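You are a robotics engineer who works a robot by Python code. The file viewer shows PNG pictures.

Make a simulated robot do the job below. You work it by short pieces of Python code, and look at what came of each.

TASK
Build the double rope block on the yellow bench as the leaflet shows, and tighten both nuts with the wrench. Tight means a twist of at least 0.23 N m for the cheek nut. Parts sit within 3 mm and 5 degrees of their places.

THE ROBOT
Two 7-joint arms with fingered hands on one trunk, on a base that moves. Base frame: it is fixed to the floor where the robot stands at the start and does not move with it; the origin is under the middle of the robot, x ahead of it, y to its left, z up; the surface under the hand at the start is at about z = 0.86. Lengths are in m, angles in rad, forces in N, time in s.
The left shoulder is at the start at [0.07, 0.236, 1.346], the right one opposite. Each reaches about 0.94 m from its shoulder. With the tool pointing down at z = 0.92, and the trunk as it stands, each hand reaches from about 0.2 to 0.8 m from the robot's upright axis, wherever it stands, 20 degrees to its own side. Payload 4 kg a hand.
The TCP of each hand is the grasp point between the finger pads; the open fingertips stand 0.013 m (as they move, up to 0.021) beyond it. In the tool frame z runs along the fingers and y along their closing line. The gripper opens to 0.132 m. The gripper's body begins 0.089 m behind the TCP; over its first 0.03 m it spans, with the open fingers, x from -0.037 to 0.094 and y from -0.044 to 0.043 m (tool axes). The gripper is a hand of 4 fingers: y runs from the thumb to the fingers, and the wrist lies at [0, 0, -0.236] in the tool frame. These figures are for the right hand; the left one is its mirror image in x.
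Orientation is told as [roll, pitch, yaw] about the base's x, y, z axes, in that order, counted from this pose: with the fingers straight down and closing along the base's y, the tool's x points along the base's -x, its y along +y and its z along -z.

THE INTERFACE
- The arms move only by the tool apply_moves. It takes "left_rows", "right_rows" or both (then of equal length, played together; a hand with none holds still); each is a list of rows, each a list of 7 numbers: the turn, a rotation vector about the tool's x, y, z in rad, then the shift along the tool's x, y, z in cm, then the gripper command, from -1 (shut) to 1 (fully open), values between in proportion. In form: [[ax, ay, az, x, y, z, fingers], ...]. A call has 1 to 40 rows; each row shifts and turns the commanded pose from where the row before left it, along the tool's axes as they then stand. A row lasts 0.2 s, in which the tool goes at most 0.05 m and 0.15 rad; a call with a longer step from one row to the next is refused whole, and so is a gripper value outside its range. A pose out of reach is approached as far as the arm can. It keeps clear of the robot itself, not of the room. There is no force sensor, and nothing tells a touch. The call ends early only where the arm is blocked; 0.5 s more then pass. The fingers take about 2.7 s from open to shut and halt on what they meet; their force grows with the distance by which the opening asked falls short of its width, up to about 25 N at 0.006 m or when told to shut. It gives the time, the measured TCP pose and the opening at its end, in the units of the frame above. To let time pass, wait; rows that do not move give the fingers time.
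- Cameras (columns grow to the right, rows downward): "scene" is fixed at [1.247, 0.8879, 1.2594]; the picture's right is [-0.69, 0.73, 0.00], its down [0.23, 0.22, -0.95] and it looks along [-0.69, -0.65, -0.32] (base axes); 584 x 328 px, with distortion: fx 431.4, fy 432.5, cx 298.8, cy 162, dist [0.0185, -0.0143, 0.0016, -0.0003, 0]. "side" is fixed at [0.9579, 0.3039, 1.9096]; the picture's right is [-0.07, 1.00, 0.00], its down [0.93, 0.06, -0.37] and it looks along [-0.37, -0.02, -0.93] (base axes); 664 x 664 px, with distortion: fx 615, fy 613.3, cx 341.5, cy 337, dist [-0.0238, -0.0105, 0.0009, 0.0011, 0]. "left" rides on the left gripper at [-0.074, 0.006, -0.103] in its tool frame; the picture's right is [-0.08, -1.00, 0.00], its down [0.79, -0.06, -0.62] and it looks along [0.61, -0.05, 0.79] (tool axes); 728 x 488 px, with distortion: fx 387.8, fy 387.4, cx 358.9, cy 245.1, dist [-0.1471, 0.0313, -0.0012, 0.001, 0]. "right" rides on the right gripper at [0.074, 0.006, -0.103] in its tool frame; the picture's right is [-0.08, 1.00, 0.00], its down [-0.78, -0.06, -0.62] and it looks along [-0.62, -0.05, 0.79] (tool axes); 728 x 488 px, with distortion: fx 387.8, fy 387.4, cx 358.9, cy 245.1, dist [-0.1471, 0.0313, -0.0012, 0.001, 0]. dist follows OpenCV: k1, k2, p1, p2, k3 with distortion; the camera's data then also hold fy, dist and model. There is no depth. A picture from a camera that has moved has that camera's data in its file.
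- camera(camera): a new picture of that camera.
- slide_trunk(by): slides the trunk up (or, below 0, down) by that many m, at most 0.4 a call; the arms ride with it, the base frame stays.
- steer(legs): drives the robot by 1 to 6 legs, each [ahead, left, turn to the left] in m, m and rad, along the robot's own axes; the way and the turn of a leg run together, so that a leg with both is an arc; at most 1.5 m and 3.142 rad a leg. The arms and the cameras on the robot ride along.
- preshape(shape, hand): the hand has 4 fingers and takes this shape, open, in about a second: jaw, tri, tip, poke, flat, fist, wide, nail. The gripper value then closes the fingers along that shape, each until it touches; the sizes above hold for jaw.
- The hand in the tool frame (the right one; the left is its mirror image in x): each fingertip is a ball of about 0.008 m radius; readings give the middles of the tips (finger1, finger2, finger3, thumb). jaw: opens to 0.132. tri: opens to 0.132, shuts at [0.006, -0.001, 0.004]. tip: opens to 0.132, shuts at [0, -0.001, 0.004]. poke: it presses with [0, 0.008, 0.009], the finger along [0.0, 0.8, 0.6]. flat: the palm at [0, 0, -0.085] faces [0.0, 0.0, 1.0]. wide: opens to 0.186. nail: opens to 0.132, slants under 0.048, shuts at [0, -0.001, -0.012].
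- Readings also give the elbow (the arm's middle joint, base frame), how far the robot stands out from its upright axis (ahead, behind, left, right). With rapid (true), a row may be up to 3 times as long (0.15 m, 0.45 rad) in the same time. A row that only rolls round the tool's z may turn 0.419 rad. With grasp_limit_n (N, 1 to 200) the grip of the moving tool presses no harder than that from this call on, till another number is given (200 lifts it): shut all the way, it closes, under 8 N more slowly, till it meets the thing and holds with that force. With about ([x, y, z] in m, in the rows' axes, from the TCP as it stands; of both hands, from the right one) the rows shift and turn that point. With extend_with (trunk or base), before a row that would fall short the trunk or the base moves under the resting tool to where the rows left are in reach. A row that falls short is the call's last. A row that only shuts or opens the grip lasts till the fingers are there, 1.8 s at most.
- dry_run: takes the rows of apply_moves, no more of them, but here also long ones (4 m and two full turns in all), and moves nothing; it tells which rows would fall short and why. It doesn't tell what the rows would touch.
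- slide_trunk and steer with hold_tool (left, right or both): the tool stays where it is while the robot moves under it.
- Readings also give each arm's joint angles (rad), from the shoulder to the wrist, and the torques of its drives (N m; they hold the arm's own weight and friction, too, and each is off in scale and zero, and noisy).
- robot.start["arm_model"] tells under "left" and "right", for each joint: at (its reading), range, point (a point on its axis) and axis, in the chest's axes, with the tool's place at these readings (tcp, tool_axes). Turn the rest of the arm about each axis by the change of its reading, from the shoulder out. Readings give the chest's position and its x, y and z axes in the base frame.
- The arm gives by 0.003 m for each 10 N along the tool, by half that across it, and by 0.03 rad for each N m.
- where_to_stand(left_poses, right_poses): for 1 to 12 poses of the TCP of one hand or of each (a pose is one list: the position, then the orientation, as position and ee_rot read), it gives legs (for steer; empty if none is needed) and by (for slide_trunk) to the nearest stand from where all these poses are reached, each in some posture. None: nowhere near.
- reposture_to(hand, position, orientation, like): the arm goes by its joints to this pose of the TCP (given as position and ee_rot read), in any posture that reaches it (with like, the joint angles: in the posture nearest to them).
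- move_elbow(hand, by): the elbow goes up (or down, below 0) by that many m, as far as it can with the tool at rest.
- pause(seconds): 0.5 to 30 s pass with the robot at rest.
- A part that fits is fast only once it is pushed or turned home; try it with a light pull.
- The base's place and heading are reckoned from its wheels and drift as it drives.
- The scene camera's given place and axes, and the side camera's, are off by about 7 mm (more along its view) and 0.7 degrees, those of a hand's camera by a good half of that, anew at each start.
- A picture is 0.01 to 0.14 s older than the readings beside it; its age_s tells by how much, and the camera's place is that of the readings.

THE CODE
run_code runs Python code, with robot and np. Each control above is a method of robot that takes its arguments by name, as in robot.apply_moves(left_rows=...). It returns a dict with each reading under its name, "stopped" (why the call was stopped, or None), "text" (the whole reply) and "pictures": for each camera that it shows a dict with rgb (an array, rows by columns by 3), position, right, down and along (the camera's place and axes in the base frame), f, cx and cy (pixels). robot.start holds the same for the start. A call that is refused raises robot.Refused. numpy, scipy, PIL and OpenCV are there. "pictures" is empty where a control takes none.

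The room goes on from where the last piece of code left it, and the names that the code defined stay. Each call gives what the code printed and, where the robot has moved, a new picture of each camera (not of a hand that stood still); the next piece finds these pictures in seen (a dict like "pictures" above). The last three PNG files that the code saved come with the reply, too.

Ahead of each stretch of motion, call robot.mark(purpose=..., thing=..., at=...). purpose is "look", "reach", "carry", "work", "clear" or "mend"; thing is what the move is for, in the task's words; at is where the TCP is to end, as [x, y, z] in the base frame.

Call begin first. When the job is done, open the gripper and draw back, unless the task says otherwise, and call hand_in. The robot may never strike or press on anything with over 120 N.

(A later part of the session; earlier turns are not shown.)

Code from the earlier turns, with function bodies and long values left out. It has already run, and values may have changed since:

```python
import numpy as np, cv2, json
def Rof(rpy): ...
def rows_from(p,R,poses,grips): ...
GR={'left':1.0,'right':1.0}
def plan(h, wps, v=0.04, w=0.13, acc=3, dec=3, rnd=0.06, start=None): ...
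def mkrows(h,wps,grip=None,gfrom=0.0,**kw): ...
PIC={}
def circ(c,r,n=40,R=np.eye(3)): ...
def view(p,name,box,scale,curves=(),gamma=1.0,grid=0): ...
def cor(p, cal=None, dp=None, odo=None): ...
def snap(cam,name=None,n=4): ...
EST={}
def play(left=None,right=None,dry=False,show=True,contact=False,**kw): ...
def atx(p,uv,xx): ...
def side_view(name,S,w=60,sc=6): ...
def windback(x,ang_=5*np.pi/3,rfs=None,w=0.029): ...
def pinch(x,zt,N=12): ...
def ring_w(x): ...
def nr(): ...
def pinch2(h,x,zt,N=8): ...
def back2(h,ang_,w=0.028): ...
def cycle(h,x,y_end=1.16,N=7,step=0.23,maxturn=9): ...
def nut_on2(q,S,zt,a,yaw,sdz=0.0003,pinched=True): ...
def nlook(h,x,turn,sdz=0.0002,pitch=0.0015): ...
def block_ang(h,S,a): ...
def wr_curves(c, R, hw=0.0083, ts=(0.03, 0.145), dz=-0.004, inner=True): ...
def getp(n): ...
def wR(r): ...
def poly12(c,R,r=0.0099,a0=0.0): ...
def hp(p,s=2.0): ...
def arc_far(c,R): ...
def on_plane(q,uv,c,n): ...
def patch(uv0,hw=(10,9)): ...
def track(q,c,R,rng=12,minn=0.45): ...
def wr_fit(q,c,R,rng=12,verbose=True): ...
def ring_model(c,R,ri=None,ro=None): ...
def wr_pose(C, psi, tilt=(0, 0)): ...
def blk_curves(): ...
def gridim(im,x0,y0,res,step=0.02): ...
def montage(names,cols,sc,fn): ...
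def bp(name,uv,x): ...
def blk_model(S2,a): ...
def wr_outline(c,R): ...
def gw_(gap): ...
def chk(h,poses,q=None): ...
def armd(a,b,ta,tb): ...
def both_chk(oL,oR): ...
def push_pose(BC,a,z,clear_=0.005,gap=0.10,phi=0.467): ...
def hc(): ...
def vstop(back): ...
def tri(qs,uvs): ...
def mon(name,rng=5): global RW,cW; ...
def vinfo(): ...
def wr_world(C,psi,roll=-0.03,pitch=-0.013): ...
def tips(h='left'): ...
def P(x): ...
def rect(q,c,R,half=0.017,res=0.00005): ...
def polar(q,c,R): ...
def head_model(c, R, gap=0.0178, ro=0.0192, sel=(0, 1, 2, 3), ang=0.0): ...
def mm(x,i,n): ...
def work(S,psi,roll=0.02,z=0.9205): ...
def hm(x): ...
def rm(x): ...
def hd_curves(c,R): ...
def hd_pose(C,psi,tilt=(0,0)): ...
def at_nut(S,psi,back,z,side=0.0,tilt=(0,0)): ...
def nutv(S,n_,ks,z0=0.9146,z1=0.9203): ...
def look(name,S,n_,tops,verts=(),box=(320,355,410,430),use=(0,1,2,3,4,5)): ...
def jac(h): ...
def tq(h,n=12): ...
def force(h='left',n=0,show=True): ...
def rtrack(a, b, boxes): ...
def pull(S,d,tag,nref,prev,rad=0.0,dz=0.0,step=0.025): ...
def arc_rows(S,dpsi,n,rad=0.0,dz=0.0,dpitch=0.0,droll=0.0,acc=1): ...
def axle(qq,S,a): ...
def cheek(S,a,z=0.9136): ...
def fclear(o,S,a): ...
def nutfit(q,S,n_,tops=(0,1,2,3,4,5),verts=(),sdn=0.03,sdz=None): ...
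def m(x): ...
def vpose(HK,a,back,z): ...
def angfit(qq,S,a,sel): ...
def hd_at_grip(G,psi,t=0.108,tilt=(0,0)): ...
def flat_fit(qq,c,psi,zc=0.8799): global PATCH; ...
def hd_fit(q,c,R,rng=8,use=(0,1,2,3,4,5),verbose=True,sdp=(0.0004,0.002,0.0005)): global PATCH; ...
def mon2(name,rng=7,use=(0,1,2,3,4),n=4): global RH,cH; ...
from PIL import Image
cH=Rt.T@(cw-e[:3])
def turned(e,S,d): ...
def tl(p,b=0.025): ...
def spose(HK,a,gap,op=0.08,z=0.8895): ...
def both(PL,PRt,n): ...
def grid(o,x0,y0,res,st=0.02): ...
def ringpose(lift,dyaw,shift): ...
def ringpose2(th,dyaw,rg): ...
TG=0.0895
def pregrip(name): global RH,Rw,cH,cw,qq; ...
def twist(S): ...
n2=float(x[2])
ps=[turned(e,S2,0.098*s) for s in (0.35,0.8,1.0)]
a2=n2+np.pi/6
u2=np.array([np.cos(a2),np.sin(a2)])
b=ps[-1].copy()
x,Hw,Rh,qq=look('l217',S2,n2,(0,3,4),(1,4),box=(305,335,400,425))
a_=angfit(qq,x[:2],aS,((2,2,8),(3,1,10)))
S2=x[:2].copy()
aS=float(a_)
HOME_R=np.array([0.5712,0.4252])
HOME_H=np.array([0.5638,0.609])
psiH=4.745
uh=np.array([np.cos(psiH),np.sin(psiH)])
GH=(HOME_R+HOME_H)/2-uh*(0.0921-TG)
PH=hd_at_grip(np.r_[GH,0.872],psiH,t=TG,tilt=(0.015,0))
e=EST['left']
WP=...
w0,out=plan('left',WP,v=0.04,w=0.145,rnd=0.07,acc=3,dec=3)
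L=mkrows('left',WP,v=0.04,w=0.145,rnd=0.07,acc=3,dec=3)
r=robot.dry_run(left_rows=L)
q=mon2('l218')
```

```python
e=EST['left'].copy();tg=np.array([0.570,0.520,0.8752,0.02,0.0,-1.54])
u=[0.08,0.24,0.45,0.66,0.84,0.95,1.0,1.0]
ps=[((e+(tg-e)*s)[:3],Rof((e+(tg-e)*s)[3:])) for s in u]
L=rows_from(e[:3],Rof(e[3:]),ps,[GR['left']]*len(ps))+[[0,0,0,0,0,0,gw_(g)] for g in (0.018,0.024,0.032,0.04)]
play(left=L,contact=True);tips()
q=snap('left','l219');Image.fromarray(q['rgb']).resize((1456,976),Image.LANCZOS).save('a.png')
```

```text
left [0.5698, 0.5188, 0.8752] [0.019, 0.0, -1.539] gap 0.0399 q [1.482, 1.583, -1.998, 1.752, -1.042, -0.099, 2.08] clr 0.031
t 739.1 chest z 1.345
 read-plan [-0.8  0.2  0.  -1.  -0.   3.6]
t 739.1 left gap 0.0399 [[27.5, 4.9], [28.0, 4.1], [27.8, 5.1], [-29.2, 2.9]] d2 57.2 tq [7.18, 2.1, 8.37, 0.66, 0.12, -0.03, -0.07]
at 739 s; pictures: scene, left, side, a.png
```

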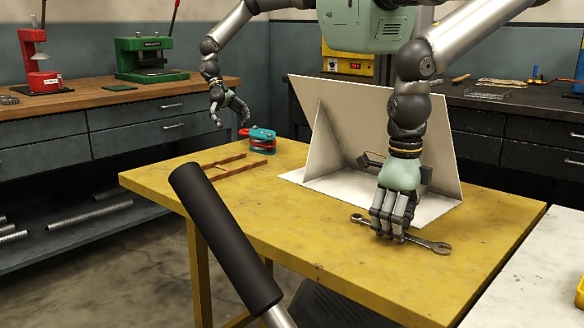

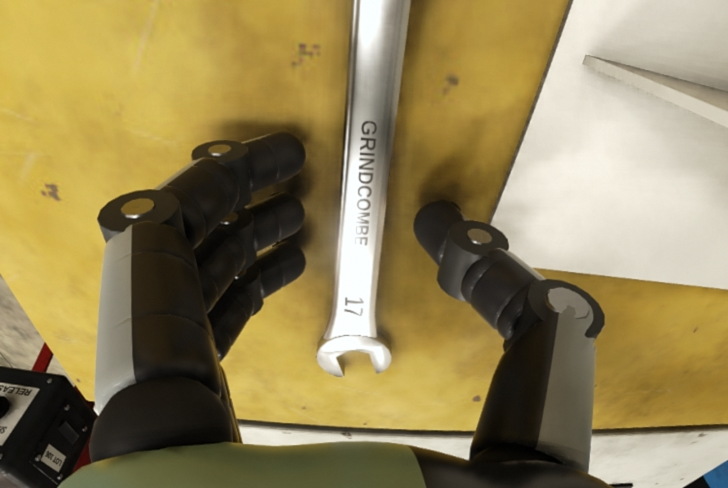

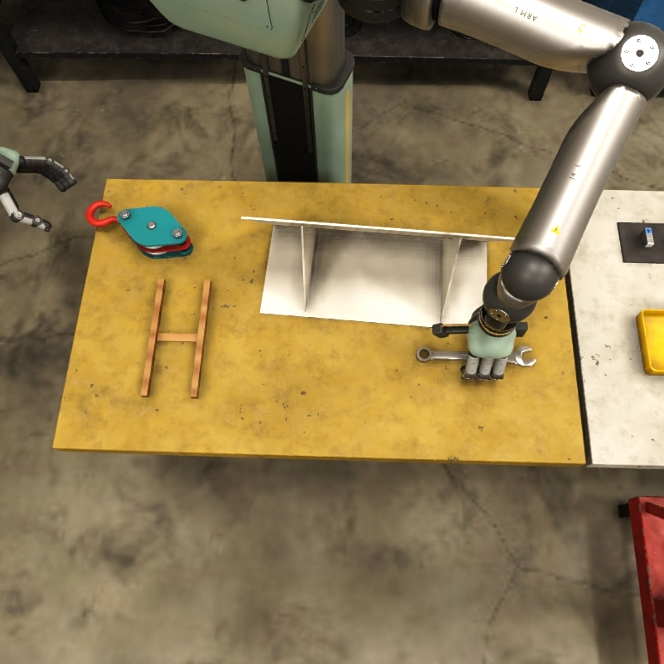

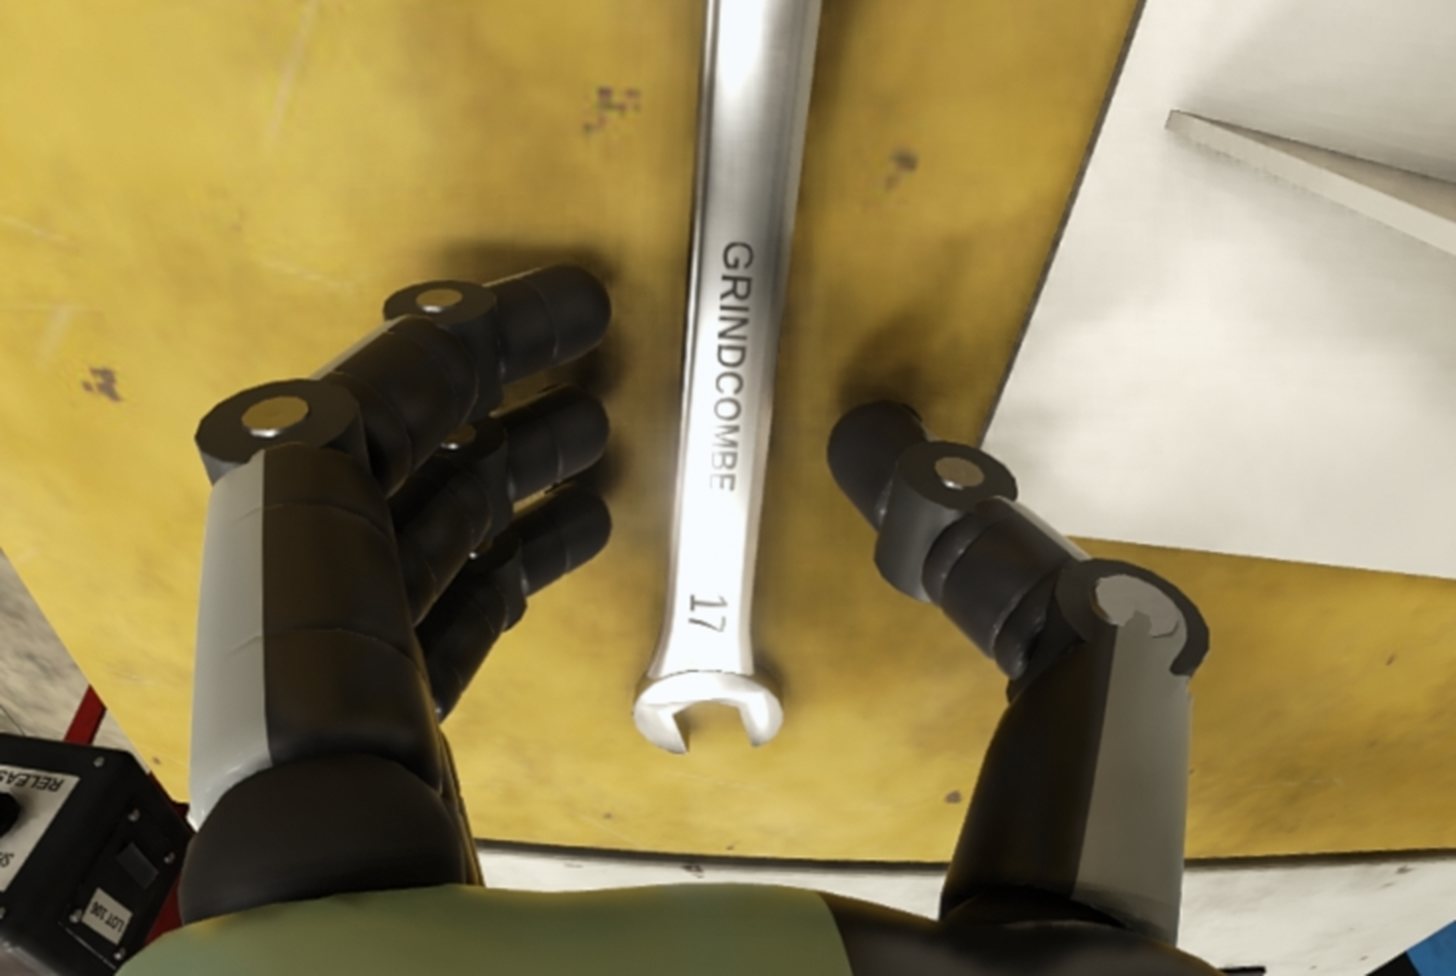

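```python
e=EST['left'].copy()
W1=e+np.array([0.003,0,0.045,0,0,0]);W2=np.array([0.625,0.56,1.02,0,0,e[5]])
_=chk('left',[W1,(W1+W2)/2,W2])
L=mkrows('left',[W1,W2],grip=1.0,gfrom=0.2,v=0.025,rnd=0.03,acc=2,dec=2);n=len(L)
er=EST['right'];PR=er+np.array([-0.01,-0.06,0.07,0,0,0])
u=0.5-0.5*np.cos(np.pi*np.arange(1,n+1)/n)
Rr=rows_from(er[:3],Rof(er[3:]),[((er+(PR-er)*s)[:3],Rof(er[3:])) for s in u],[1.0]*n)
print(play(left=L,right=Rr,dry=True)['text'][:40])
robot.mark(purpose='clear',thing='hands away from the block and the wrench',at=[float(v) for v in W2[:3]])
play(left=L,right=Rr)
snap('side','s16');snap('scene','c16');snap('right','r115');snap('left','l220')
s0=robot.start['pictures']['side']['rgb'];s1=PIC['s16']['rgb']
Image.fromarray(np.vstack([cv2.resize(np.ascontiguousarray(s[150:480,30:664]),None,fx=2.2,fy=2.2,interpolation=cv2.INTER_CUBIC) for s in(s0,s1)])).save('a.png')
view(PIC['r115'],'b.png',(200,120,560,340),4,gamma=0.7)
Image.fromarray(np.vstack([cv2.resize(np.ascontiguousarray(s),None,fx=2.2,fy=2.2,interpolation=cv2.INTER_CUBIC) for s in(robot.start['pictures']['scene']['rgb'],PIC['c16']['rgb'])])).save('c.png')
```

```text
left [ 0.573  0.52   0.92   0.02   0.    -1.54 ] [ 1.55  1.63 -1.92  1.78 -1.19 -0.08  2.08] 0.0 leaflet 0.041 elbow [0.33 0.62 1.34] wrist [0.57 0.53 1.23]
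left [ 0.599  0.54   0.97   0.01   0.    -1.54 ] [ 1.63  1.61 -1.82  1.68 -1.37 -0.03  2.01] 0.0 leaflet 0.075 elbow [0.33 0.62 1.34] wrist [0.6  0.54 1.28]
left [ 0.625  0.56   1.02   0.     0.    -1.54 ] [-0.18  1.81 -0.14  1.61 -1.23  0.22  2.02] 0.0006 leaflet 0.104 elbow [0.35 0.6  1.42] wrist [0.62 0.54 1.33]
9 every row is in reach
left fingertips at the last pose, as now bent (base frame): [[0.654, 0.537, 1.015], [0.653, 0.56, 1.015], [0.652, 0.583, 1.015], [0.596, 0.558, 1.017]]
right fingertips at the last pose, as now bent (base frame): [[0.261, -0.368, 0.953], [0.263, -0.351, 0.969], [0.265, -0.334, 0.984], [0.358, -0.369, 0.97]]
every row is in reach
left fingertips at
left [0.6249, 0.5572, 1.0202] [-0.001, -0.002, -1.539] gap 0.1319 q [1.616, 1.569, -1.705, 1.559, -1.48, 0.003, 1.927] clr 0.102
right [0.3105, -0.3623, 0.9716] [0.007, -0.751, 1.389] gap 0.1321 q [1.208, 1.412, -1.604, 1.7, -1.096, 0.639, -1.433] clr 0.444
t 745.8 chest z 1.3627
 read-plan [-0.8 -1.3  0.2 -1.  -2.   3.6]
 read-plan [ 1.3  1.2 -1.3  3.  -1.6 -5.1]
at 746 s; pictures: scene, right, left, side, a.png, b.png, c.png
```

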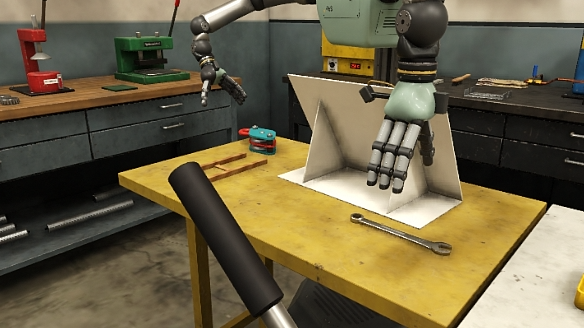

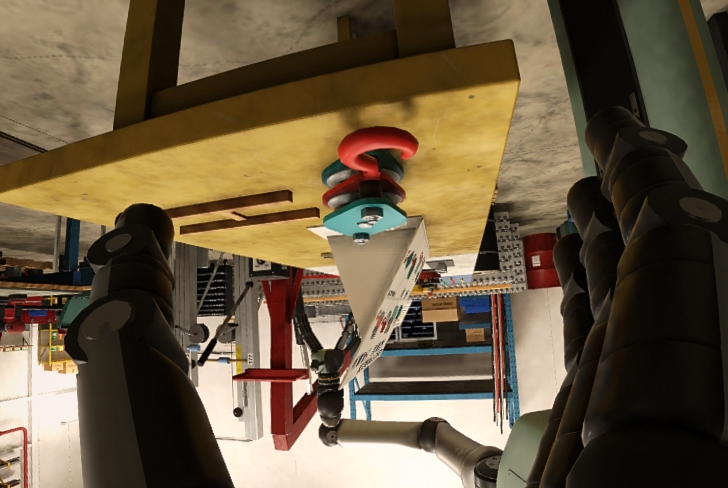

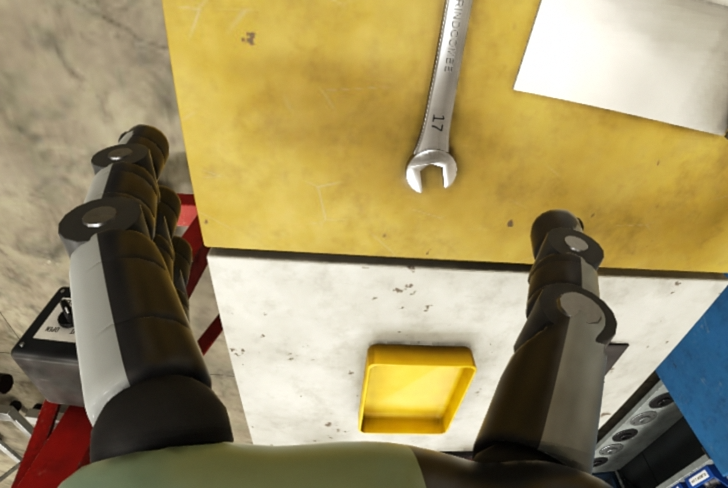

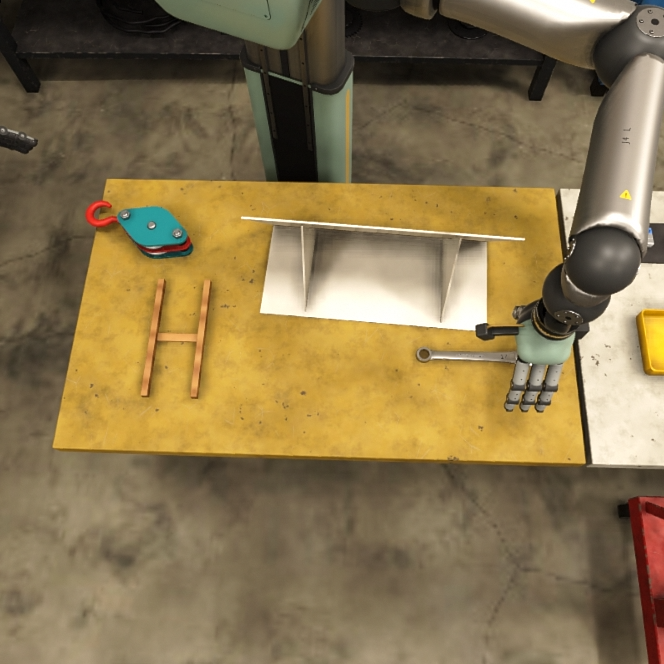

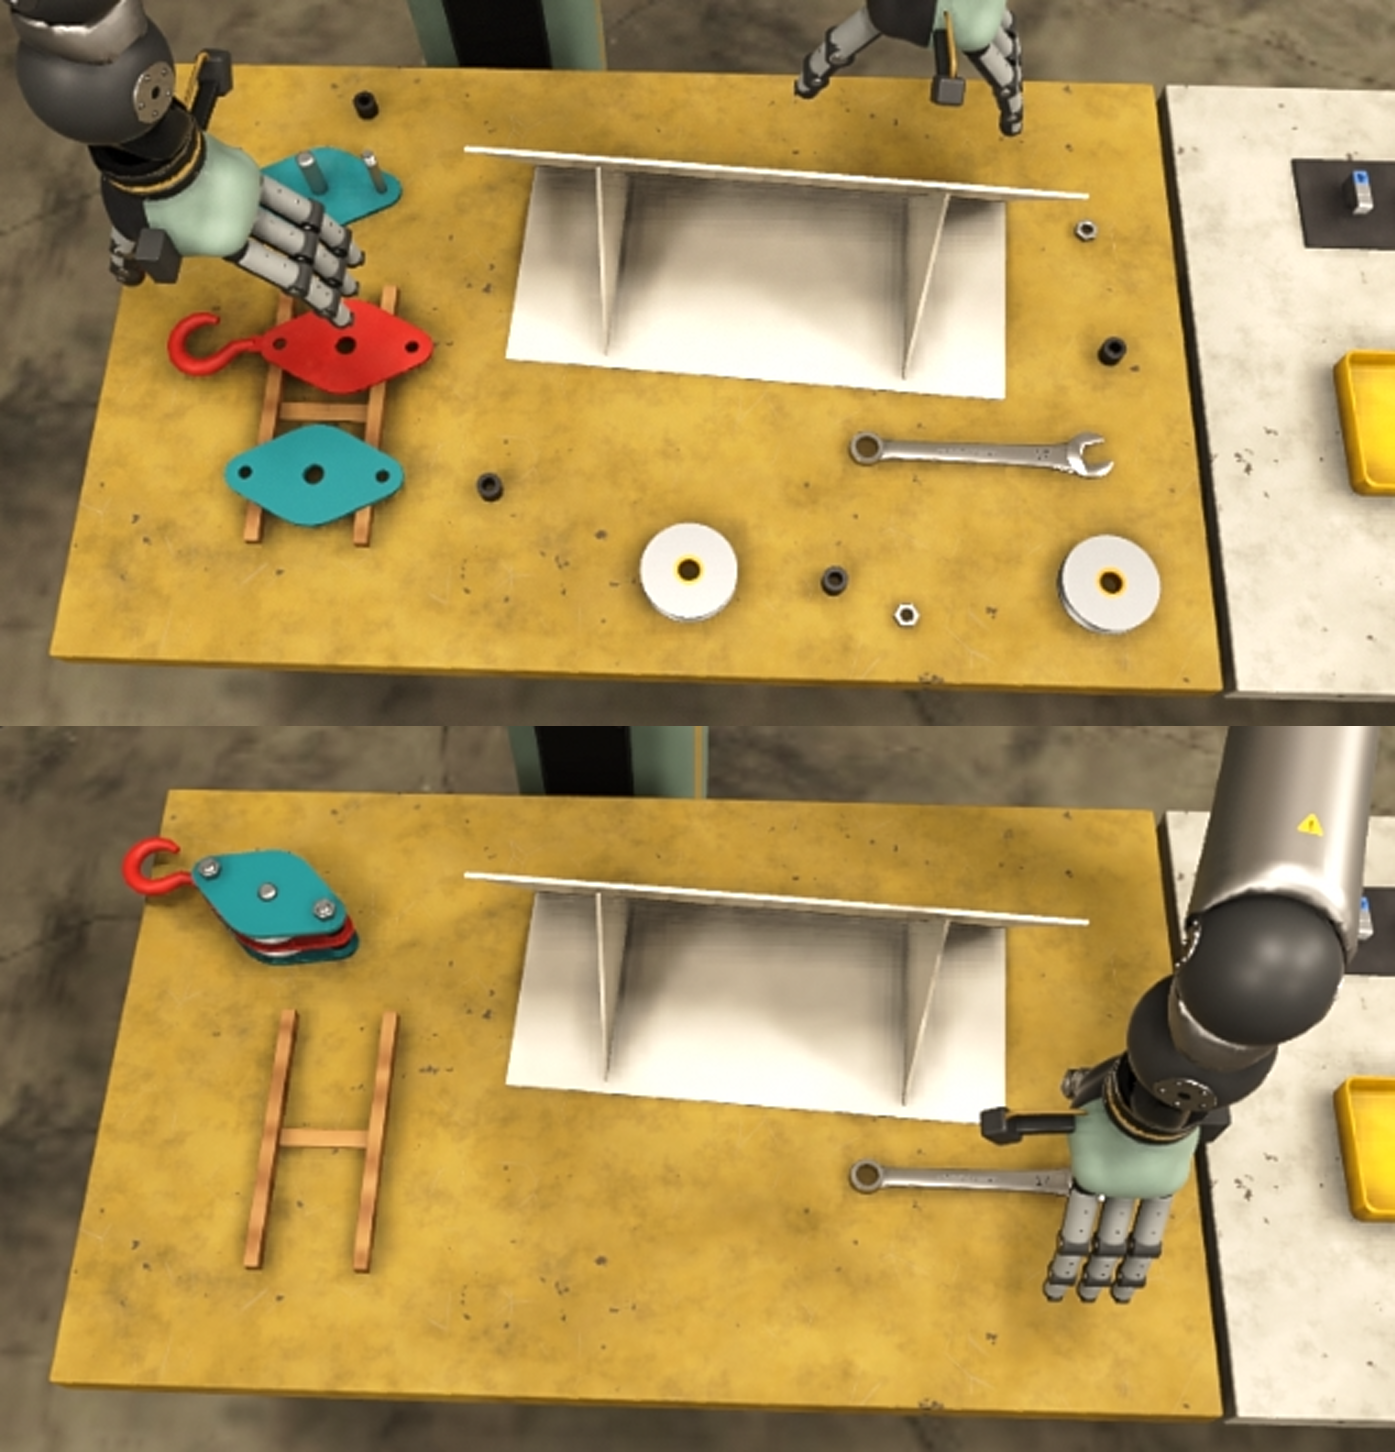

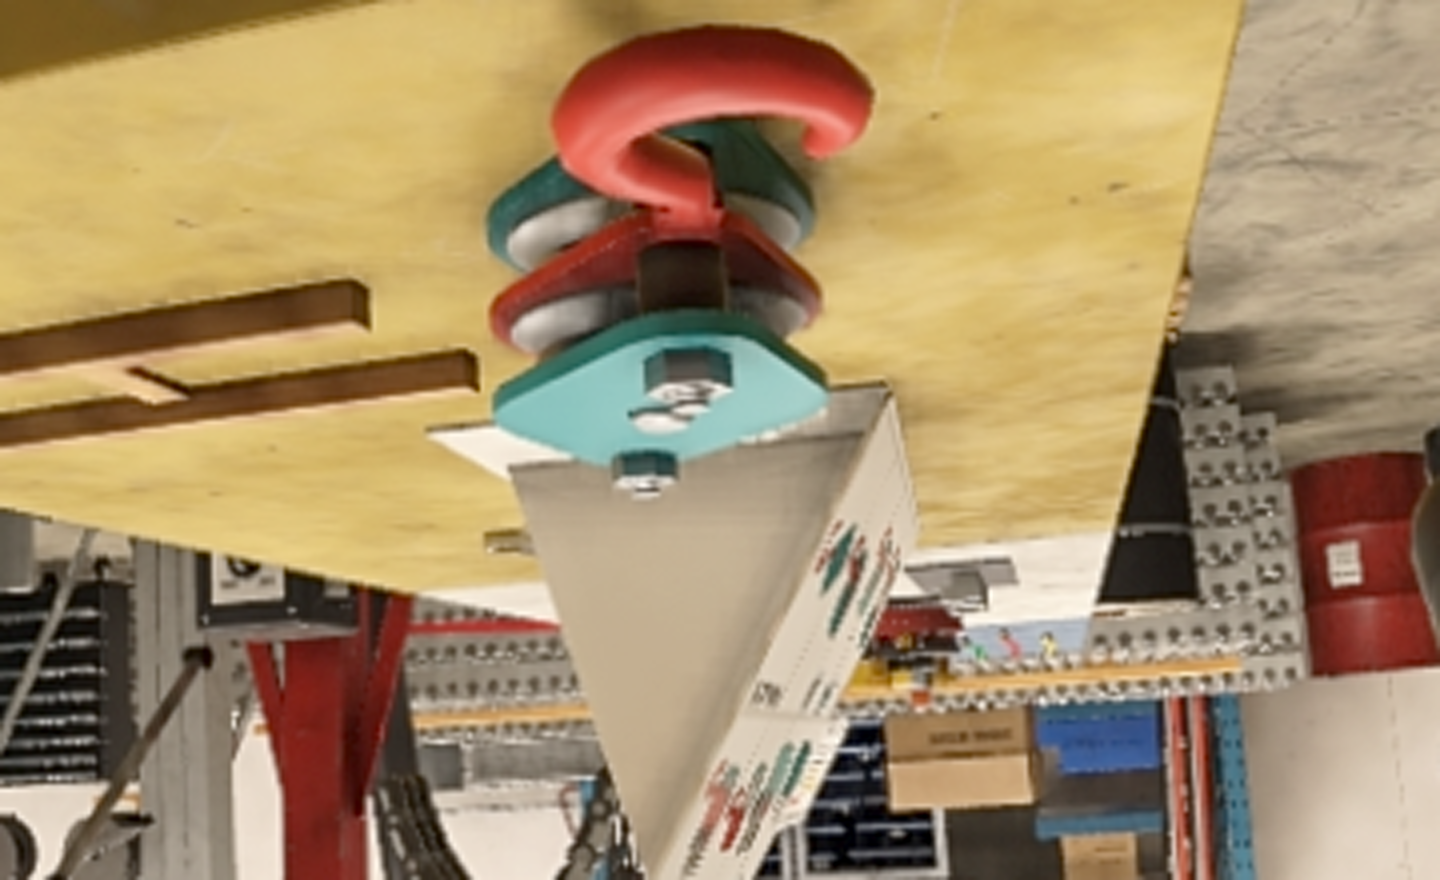

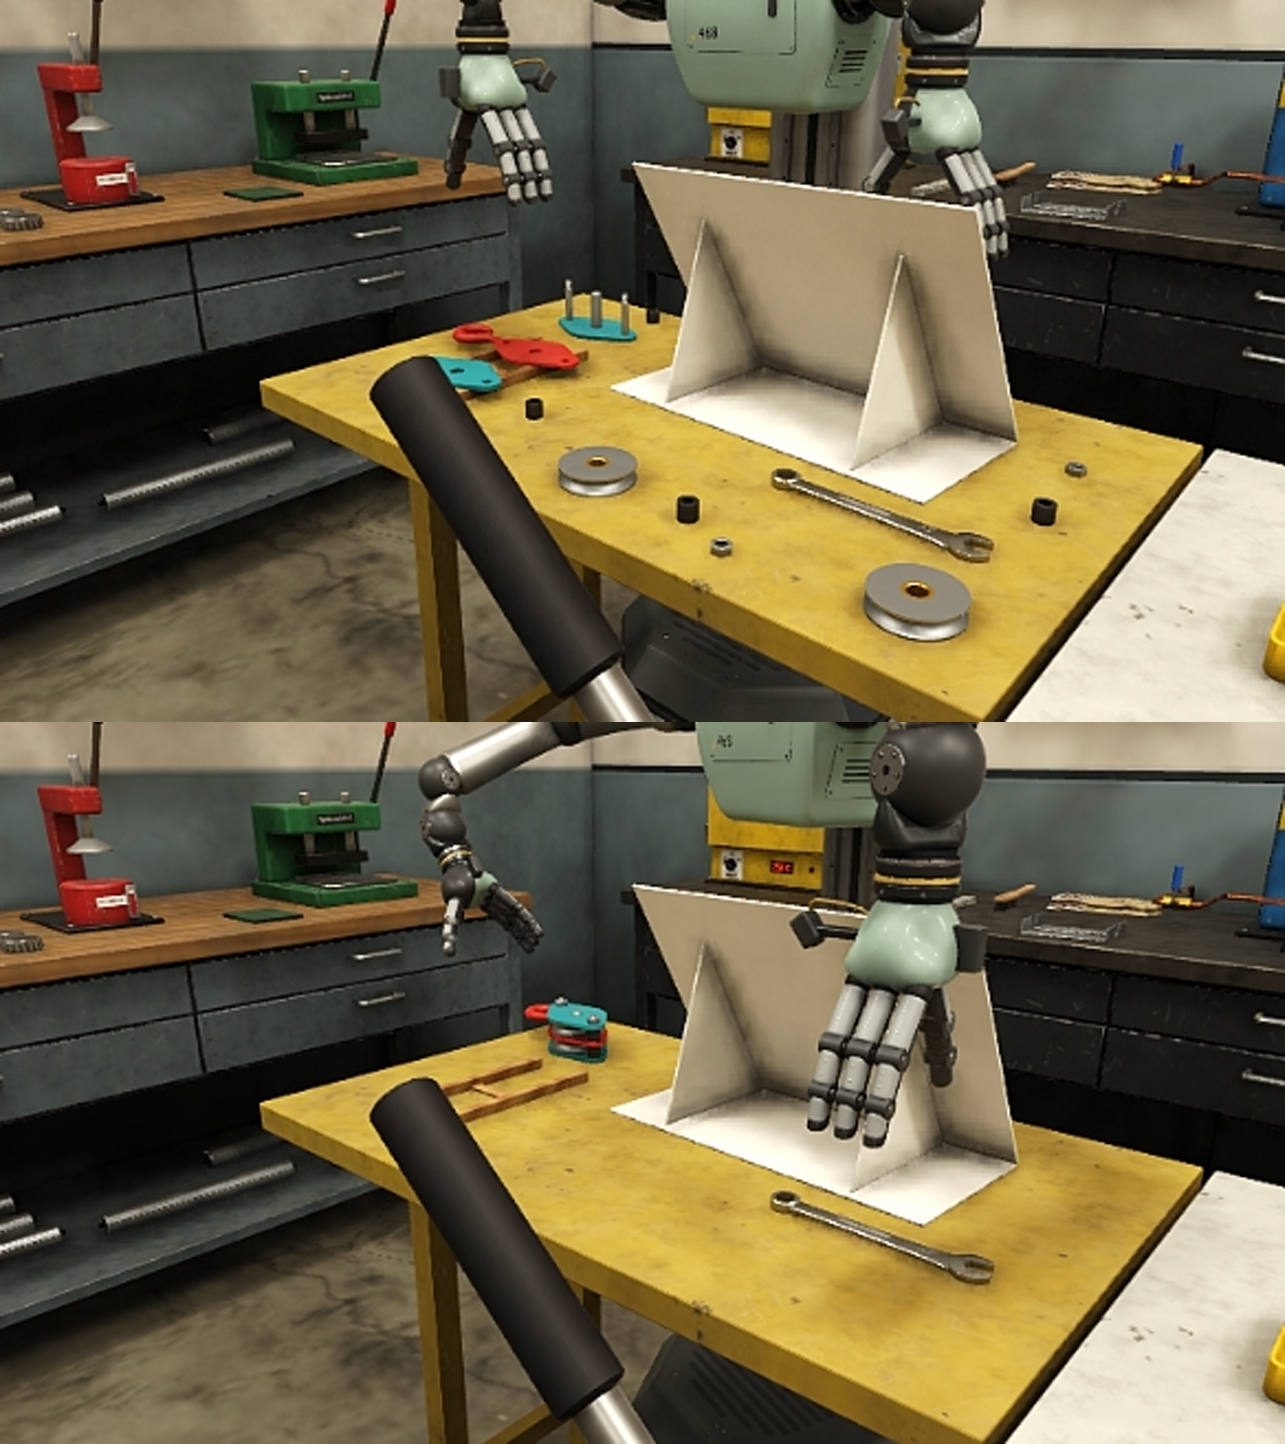

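```python
C=np.array([0.43,0.33,1.0]);best=[]
for n,p in PIC.items():
    if p.get('cam') in('left','right') or n[0] in 'lr':
        d=C-np.array(p['position']);dist=np.linalg.norm(d);c=d@np.array(p['along'])/dist
        if d[0]>0.1 and c>0.75: best.append((round(float(c),2),round(float(dist),2),n))
print(sorted(best,reverse=True))
if best:
    n=sorted(best,reverse=True)[0][2];Image.fromarray(PIC[n]['rgb']).resize((1456,976),Image.LANCZOS).save('a.png')
ps=cor(PIC['s16'])
view(ps,'b.png',(75,185,215,270),10,cheek(S2,aS)+[circ([*S2,0.9254],0.004,16),circ([*(S2+0.112*np.array([np.cos(aS),np.sin(aS)])),0.9254],0.004,16)],gamma=0.8)
Bn=S2+0.056*np.array([np.cos(aS),np.sin(aS)]);print('shift',np.linalg.norm(Bn-[0.358,-0.066]).round(4),'turn deg',np.degrees(1.604-aS).round(1))
```

```text
[(0.99, 0.83, 'r115'), (0.99, 0.38, 'l1'), (0.97, 0.77, 'r114'), (0.97, 0.77, 'r113'), (0.97, 0.77, 'r112'), (0.97, 0.73, 'r106'), (0.97, 0.73, 'r105'), (0.97, 0.73, 'r104'), (0.97, 0.73, 'r103'), (0.97, 0.73, 'r102'), (0.96, 0.73, 'r101'), (0.96, 0.71, 'r107'), (0.96, 0.69, 'r111'), (0.96, 0.69, 'r110'), (0.96, 0.69, 'r109'), (0.96, 0.69, 'r108'), (0.75, 0.52, 'r1')]
shift 0.0328 turn deg 19.7
at 746 s; pictures: a.png, b.png
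```

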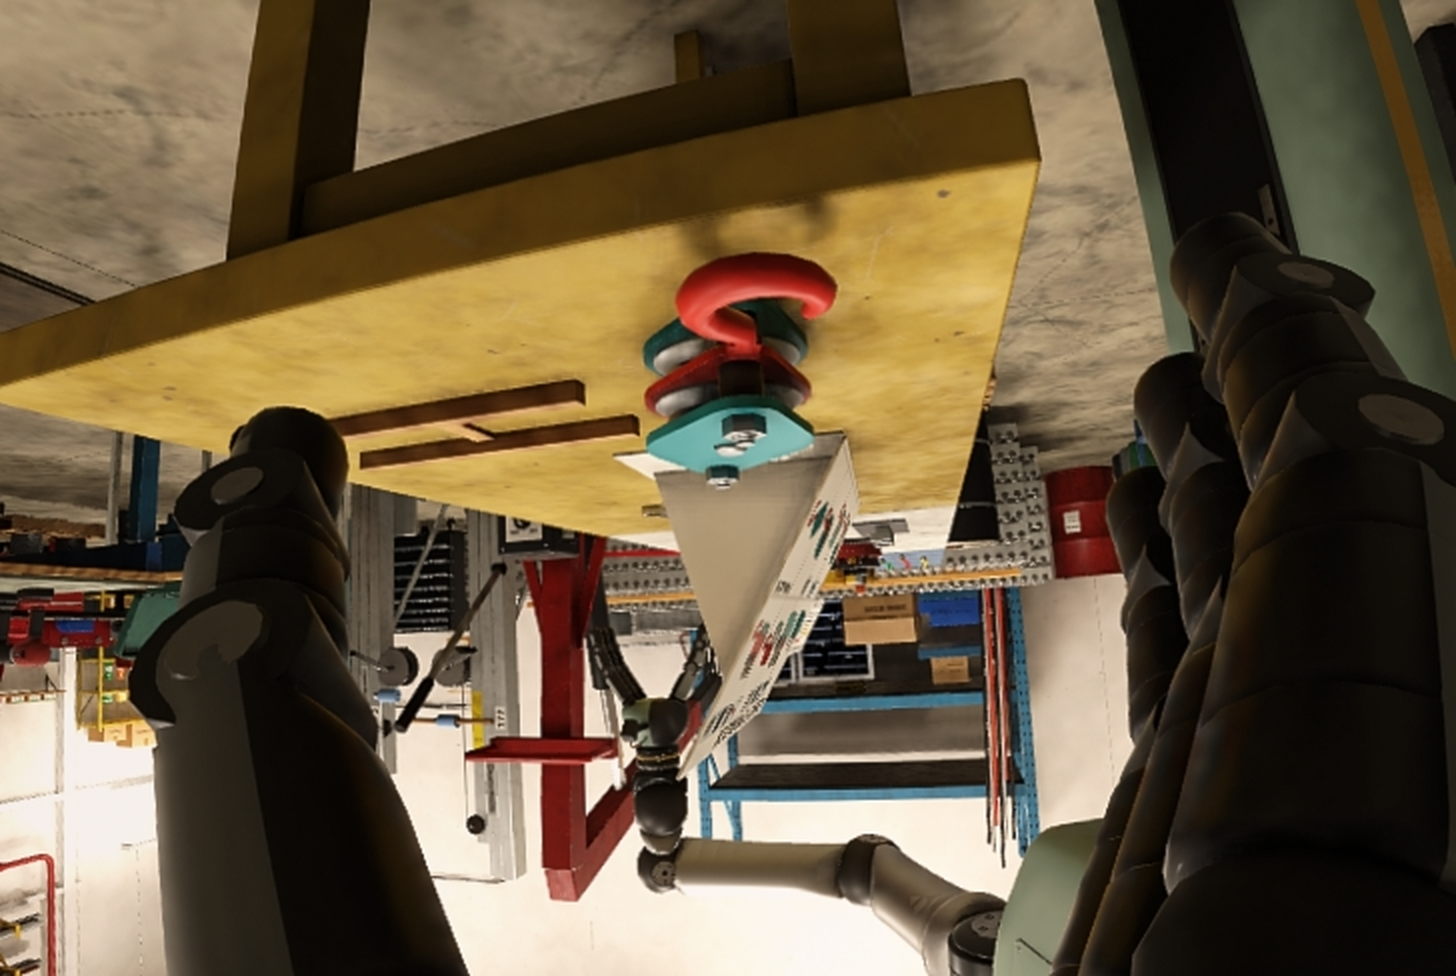

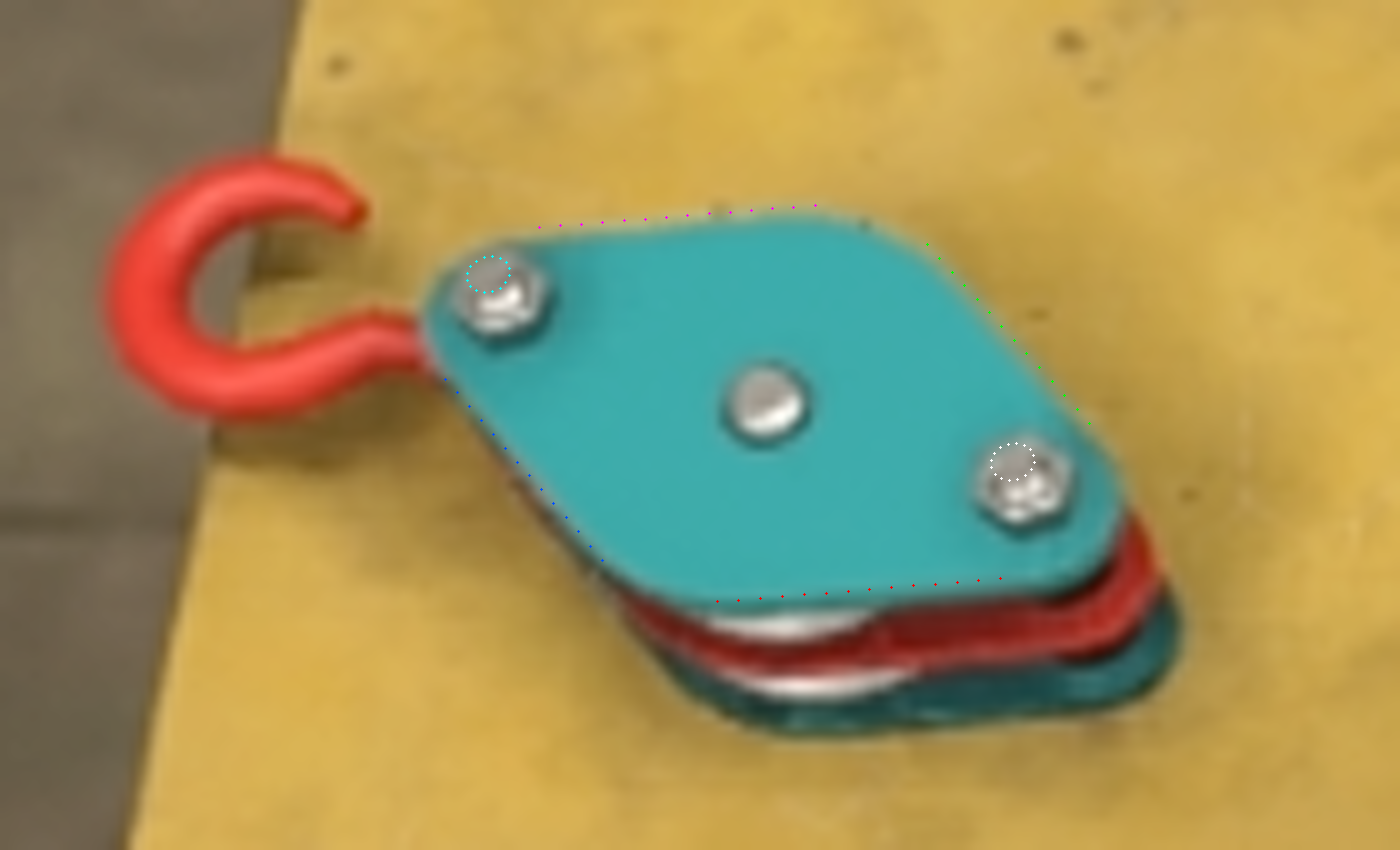

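```python
from PIL import Image
import numpy as np
r1=robot.camera(camera="side"); r2=robot.camera(camera="scene")
a=r1["pictures"]["side"]["rgb"]; b=r2["pictures"]["scene"]["rgb"]
Image.fromarray(np.asarray(a).astype(np.uint8)).resize((1328,1328),Image.LANCZOS).save("final_side.png")
Image.fromarray(np.asarray(b).astype(np.uint8)).resize((1168,656),Image.LANCZOS).save("final_scene.png")
try:
    p=PIC['l1']
    im=p['rgb'] if isinstance(p,dict) else p
    Image.fromarray(np.asarray(im).astype(np.uint8)).resize((1456,976),Image.LANCZOS).save("leaflet.png")
except Exception as e:
    print("leaflet",e)
print(r1["text"][:1500])
```

```text
taken
at 746 s; pictures: final_side.png, final_scene.png, leaflet.png
```

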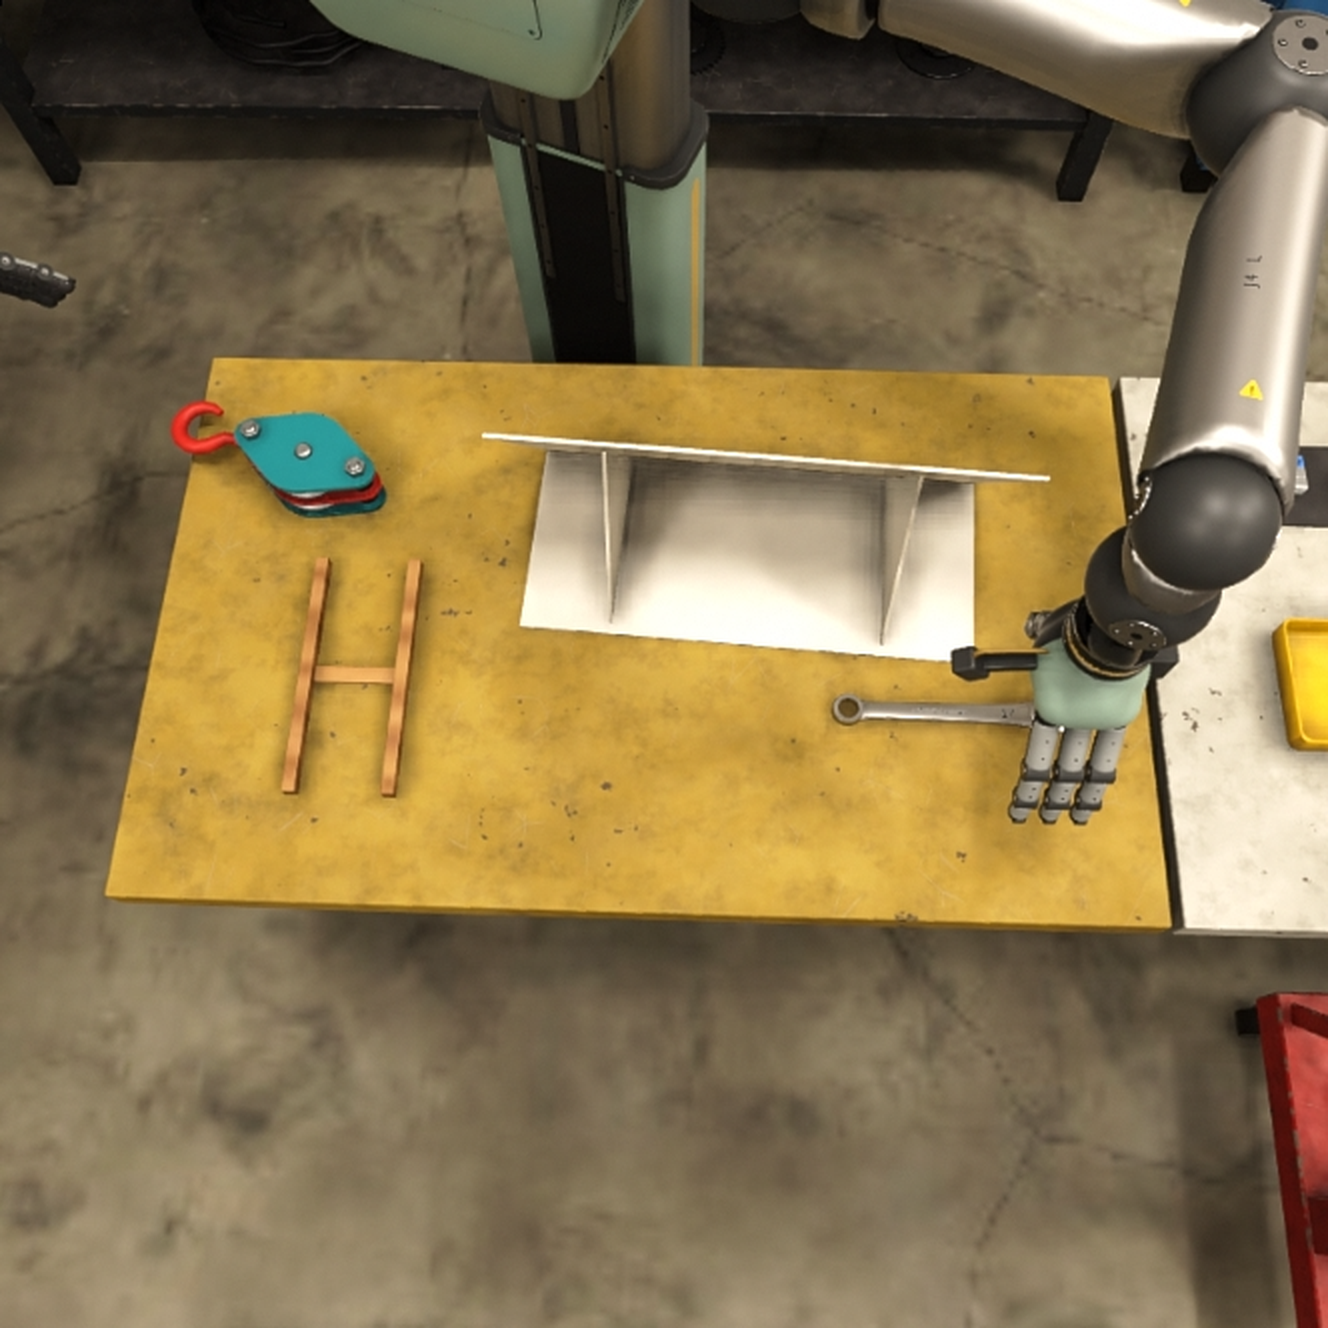

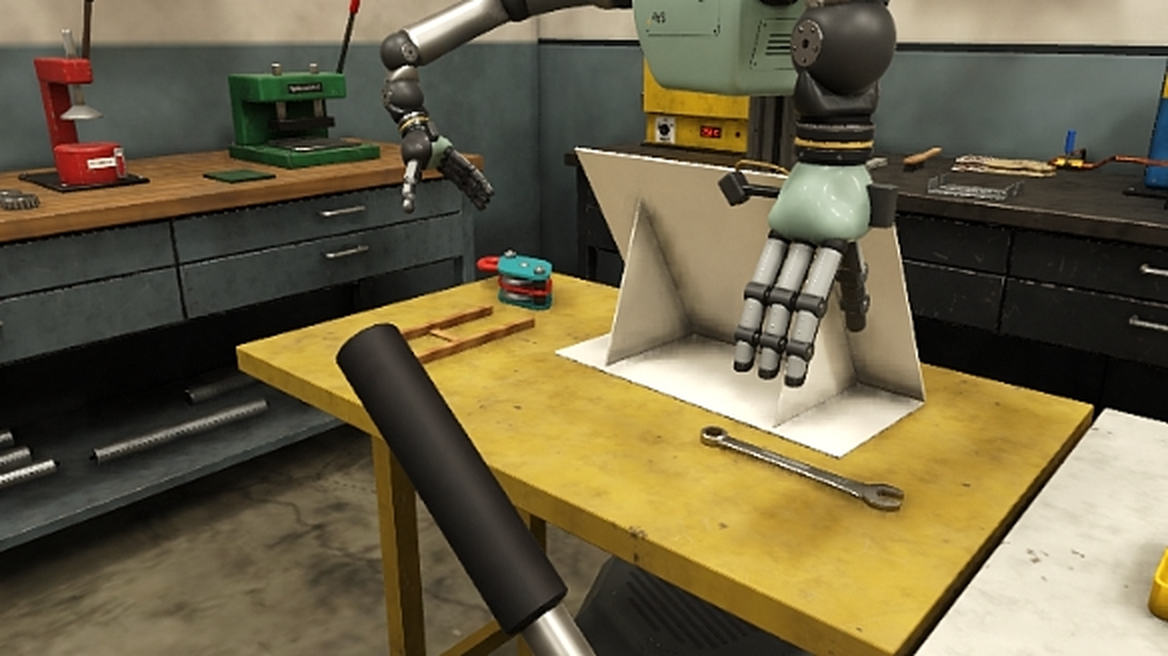

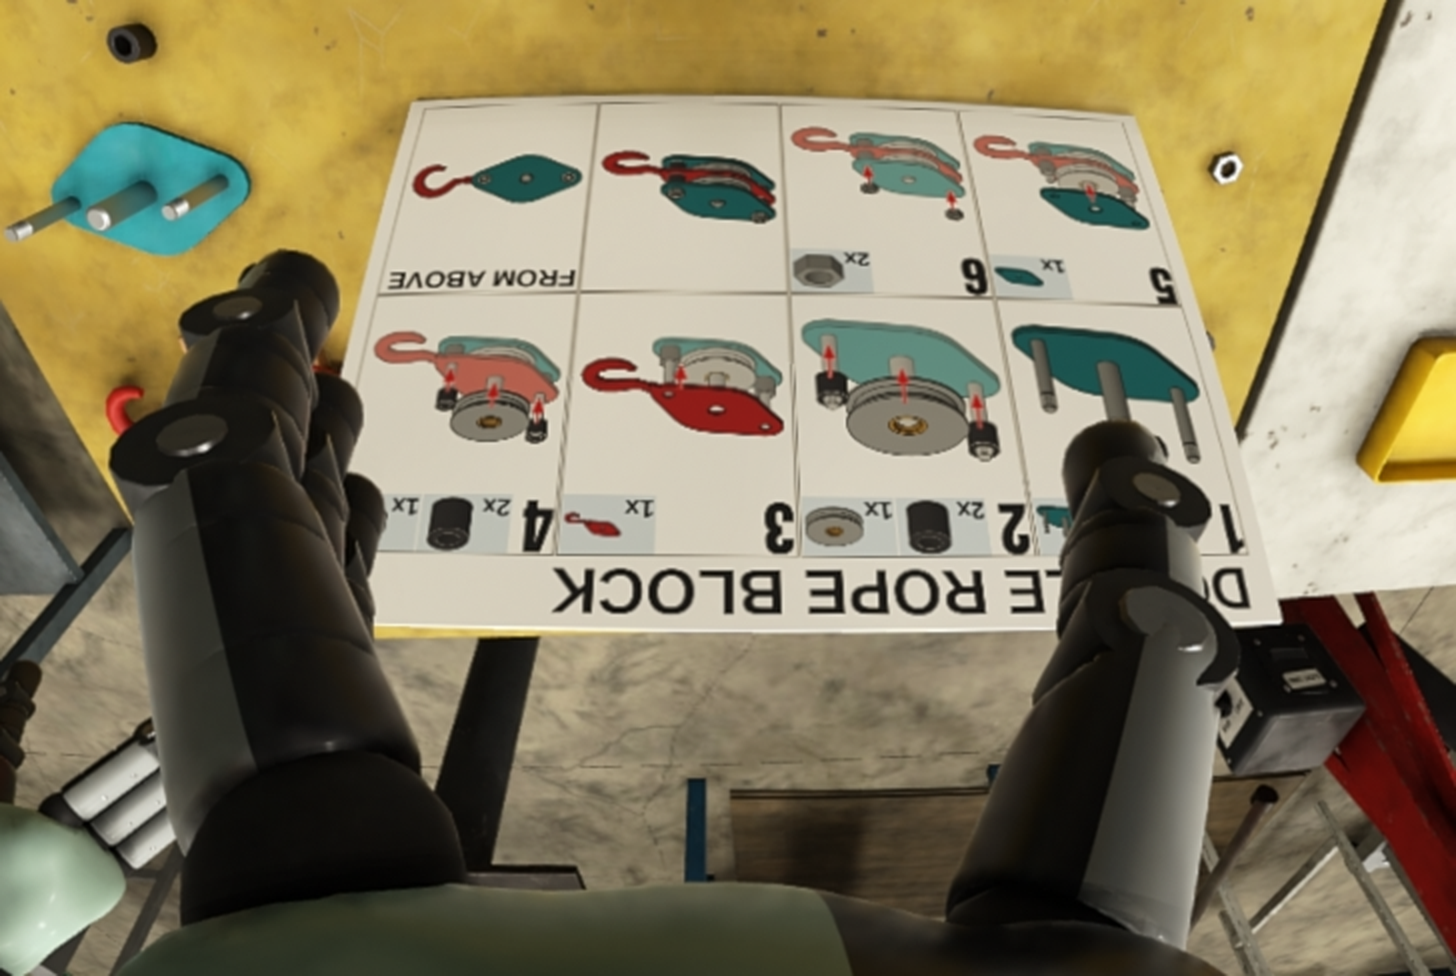

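Request:
hand_in()

```text
Handed in.
```

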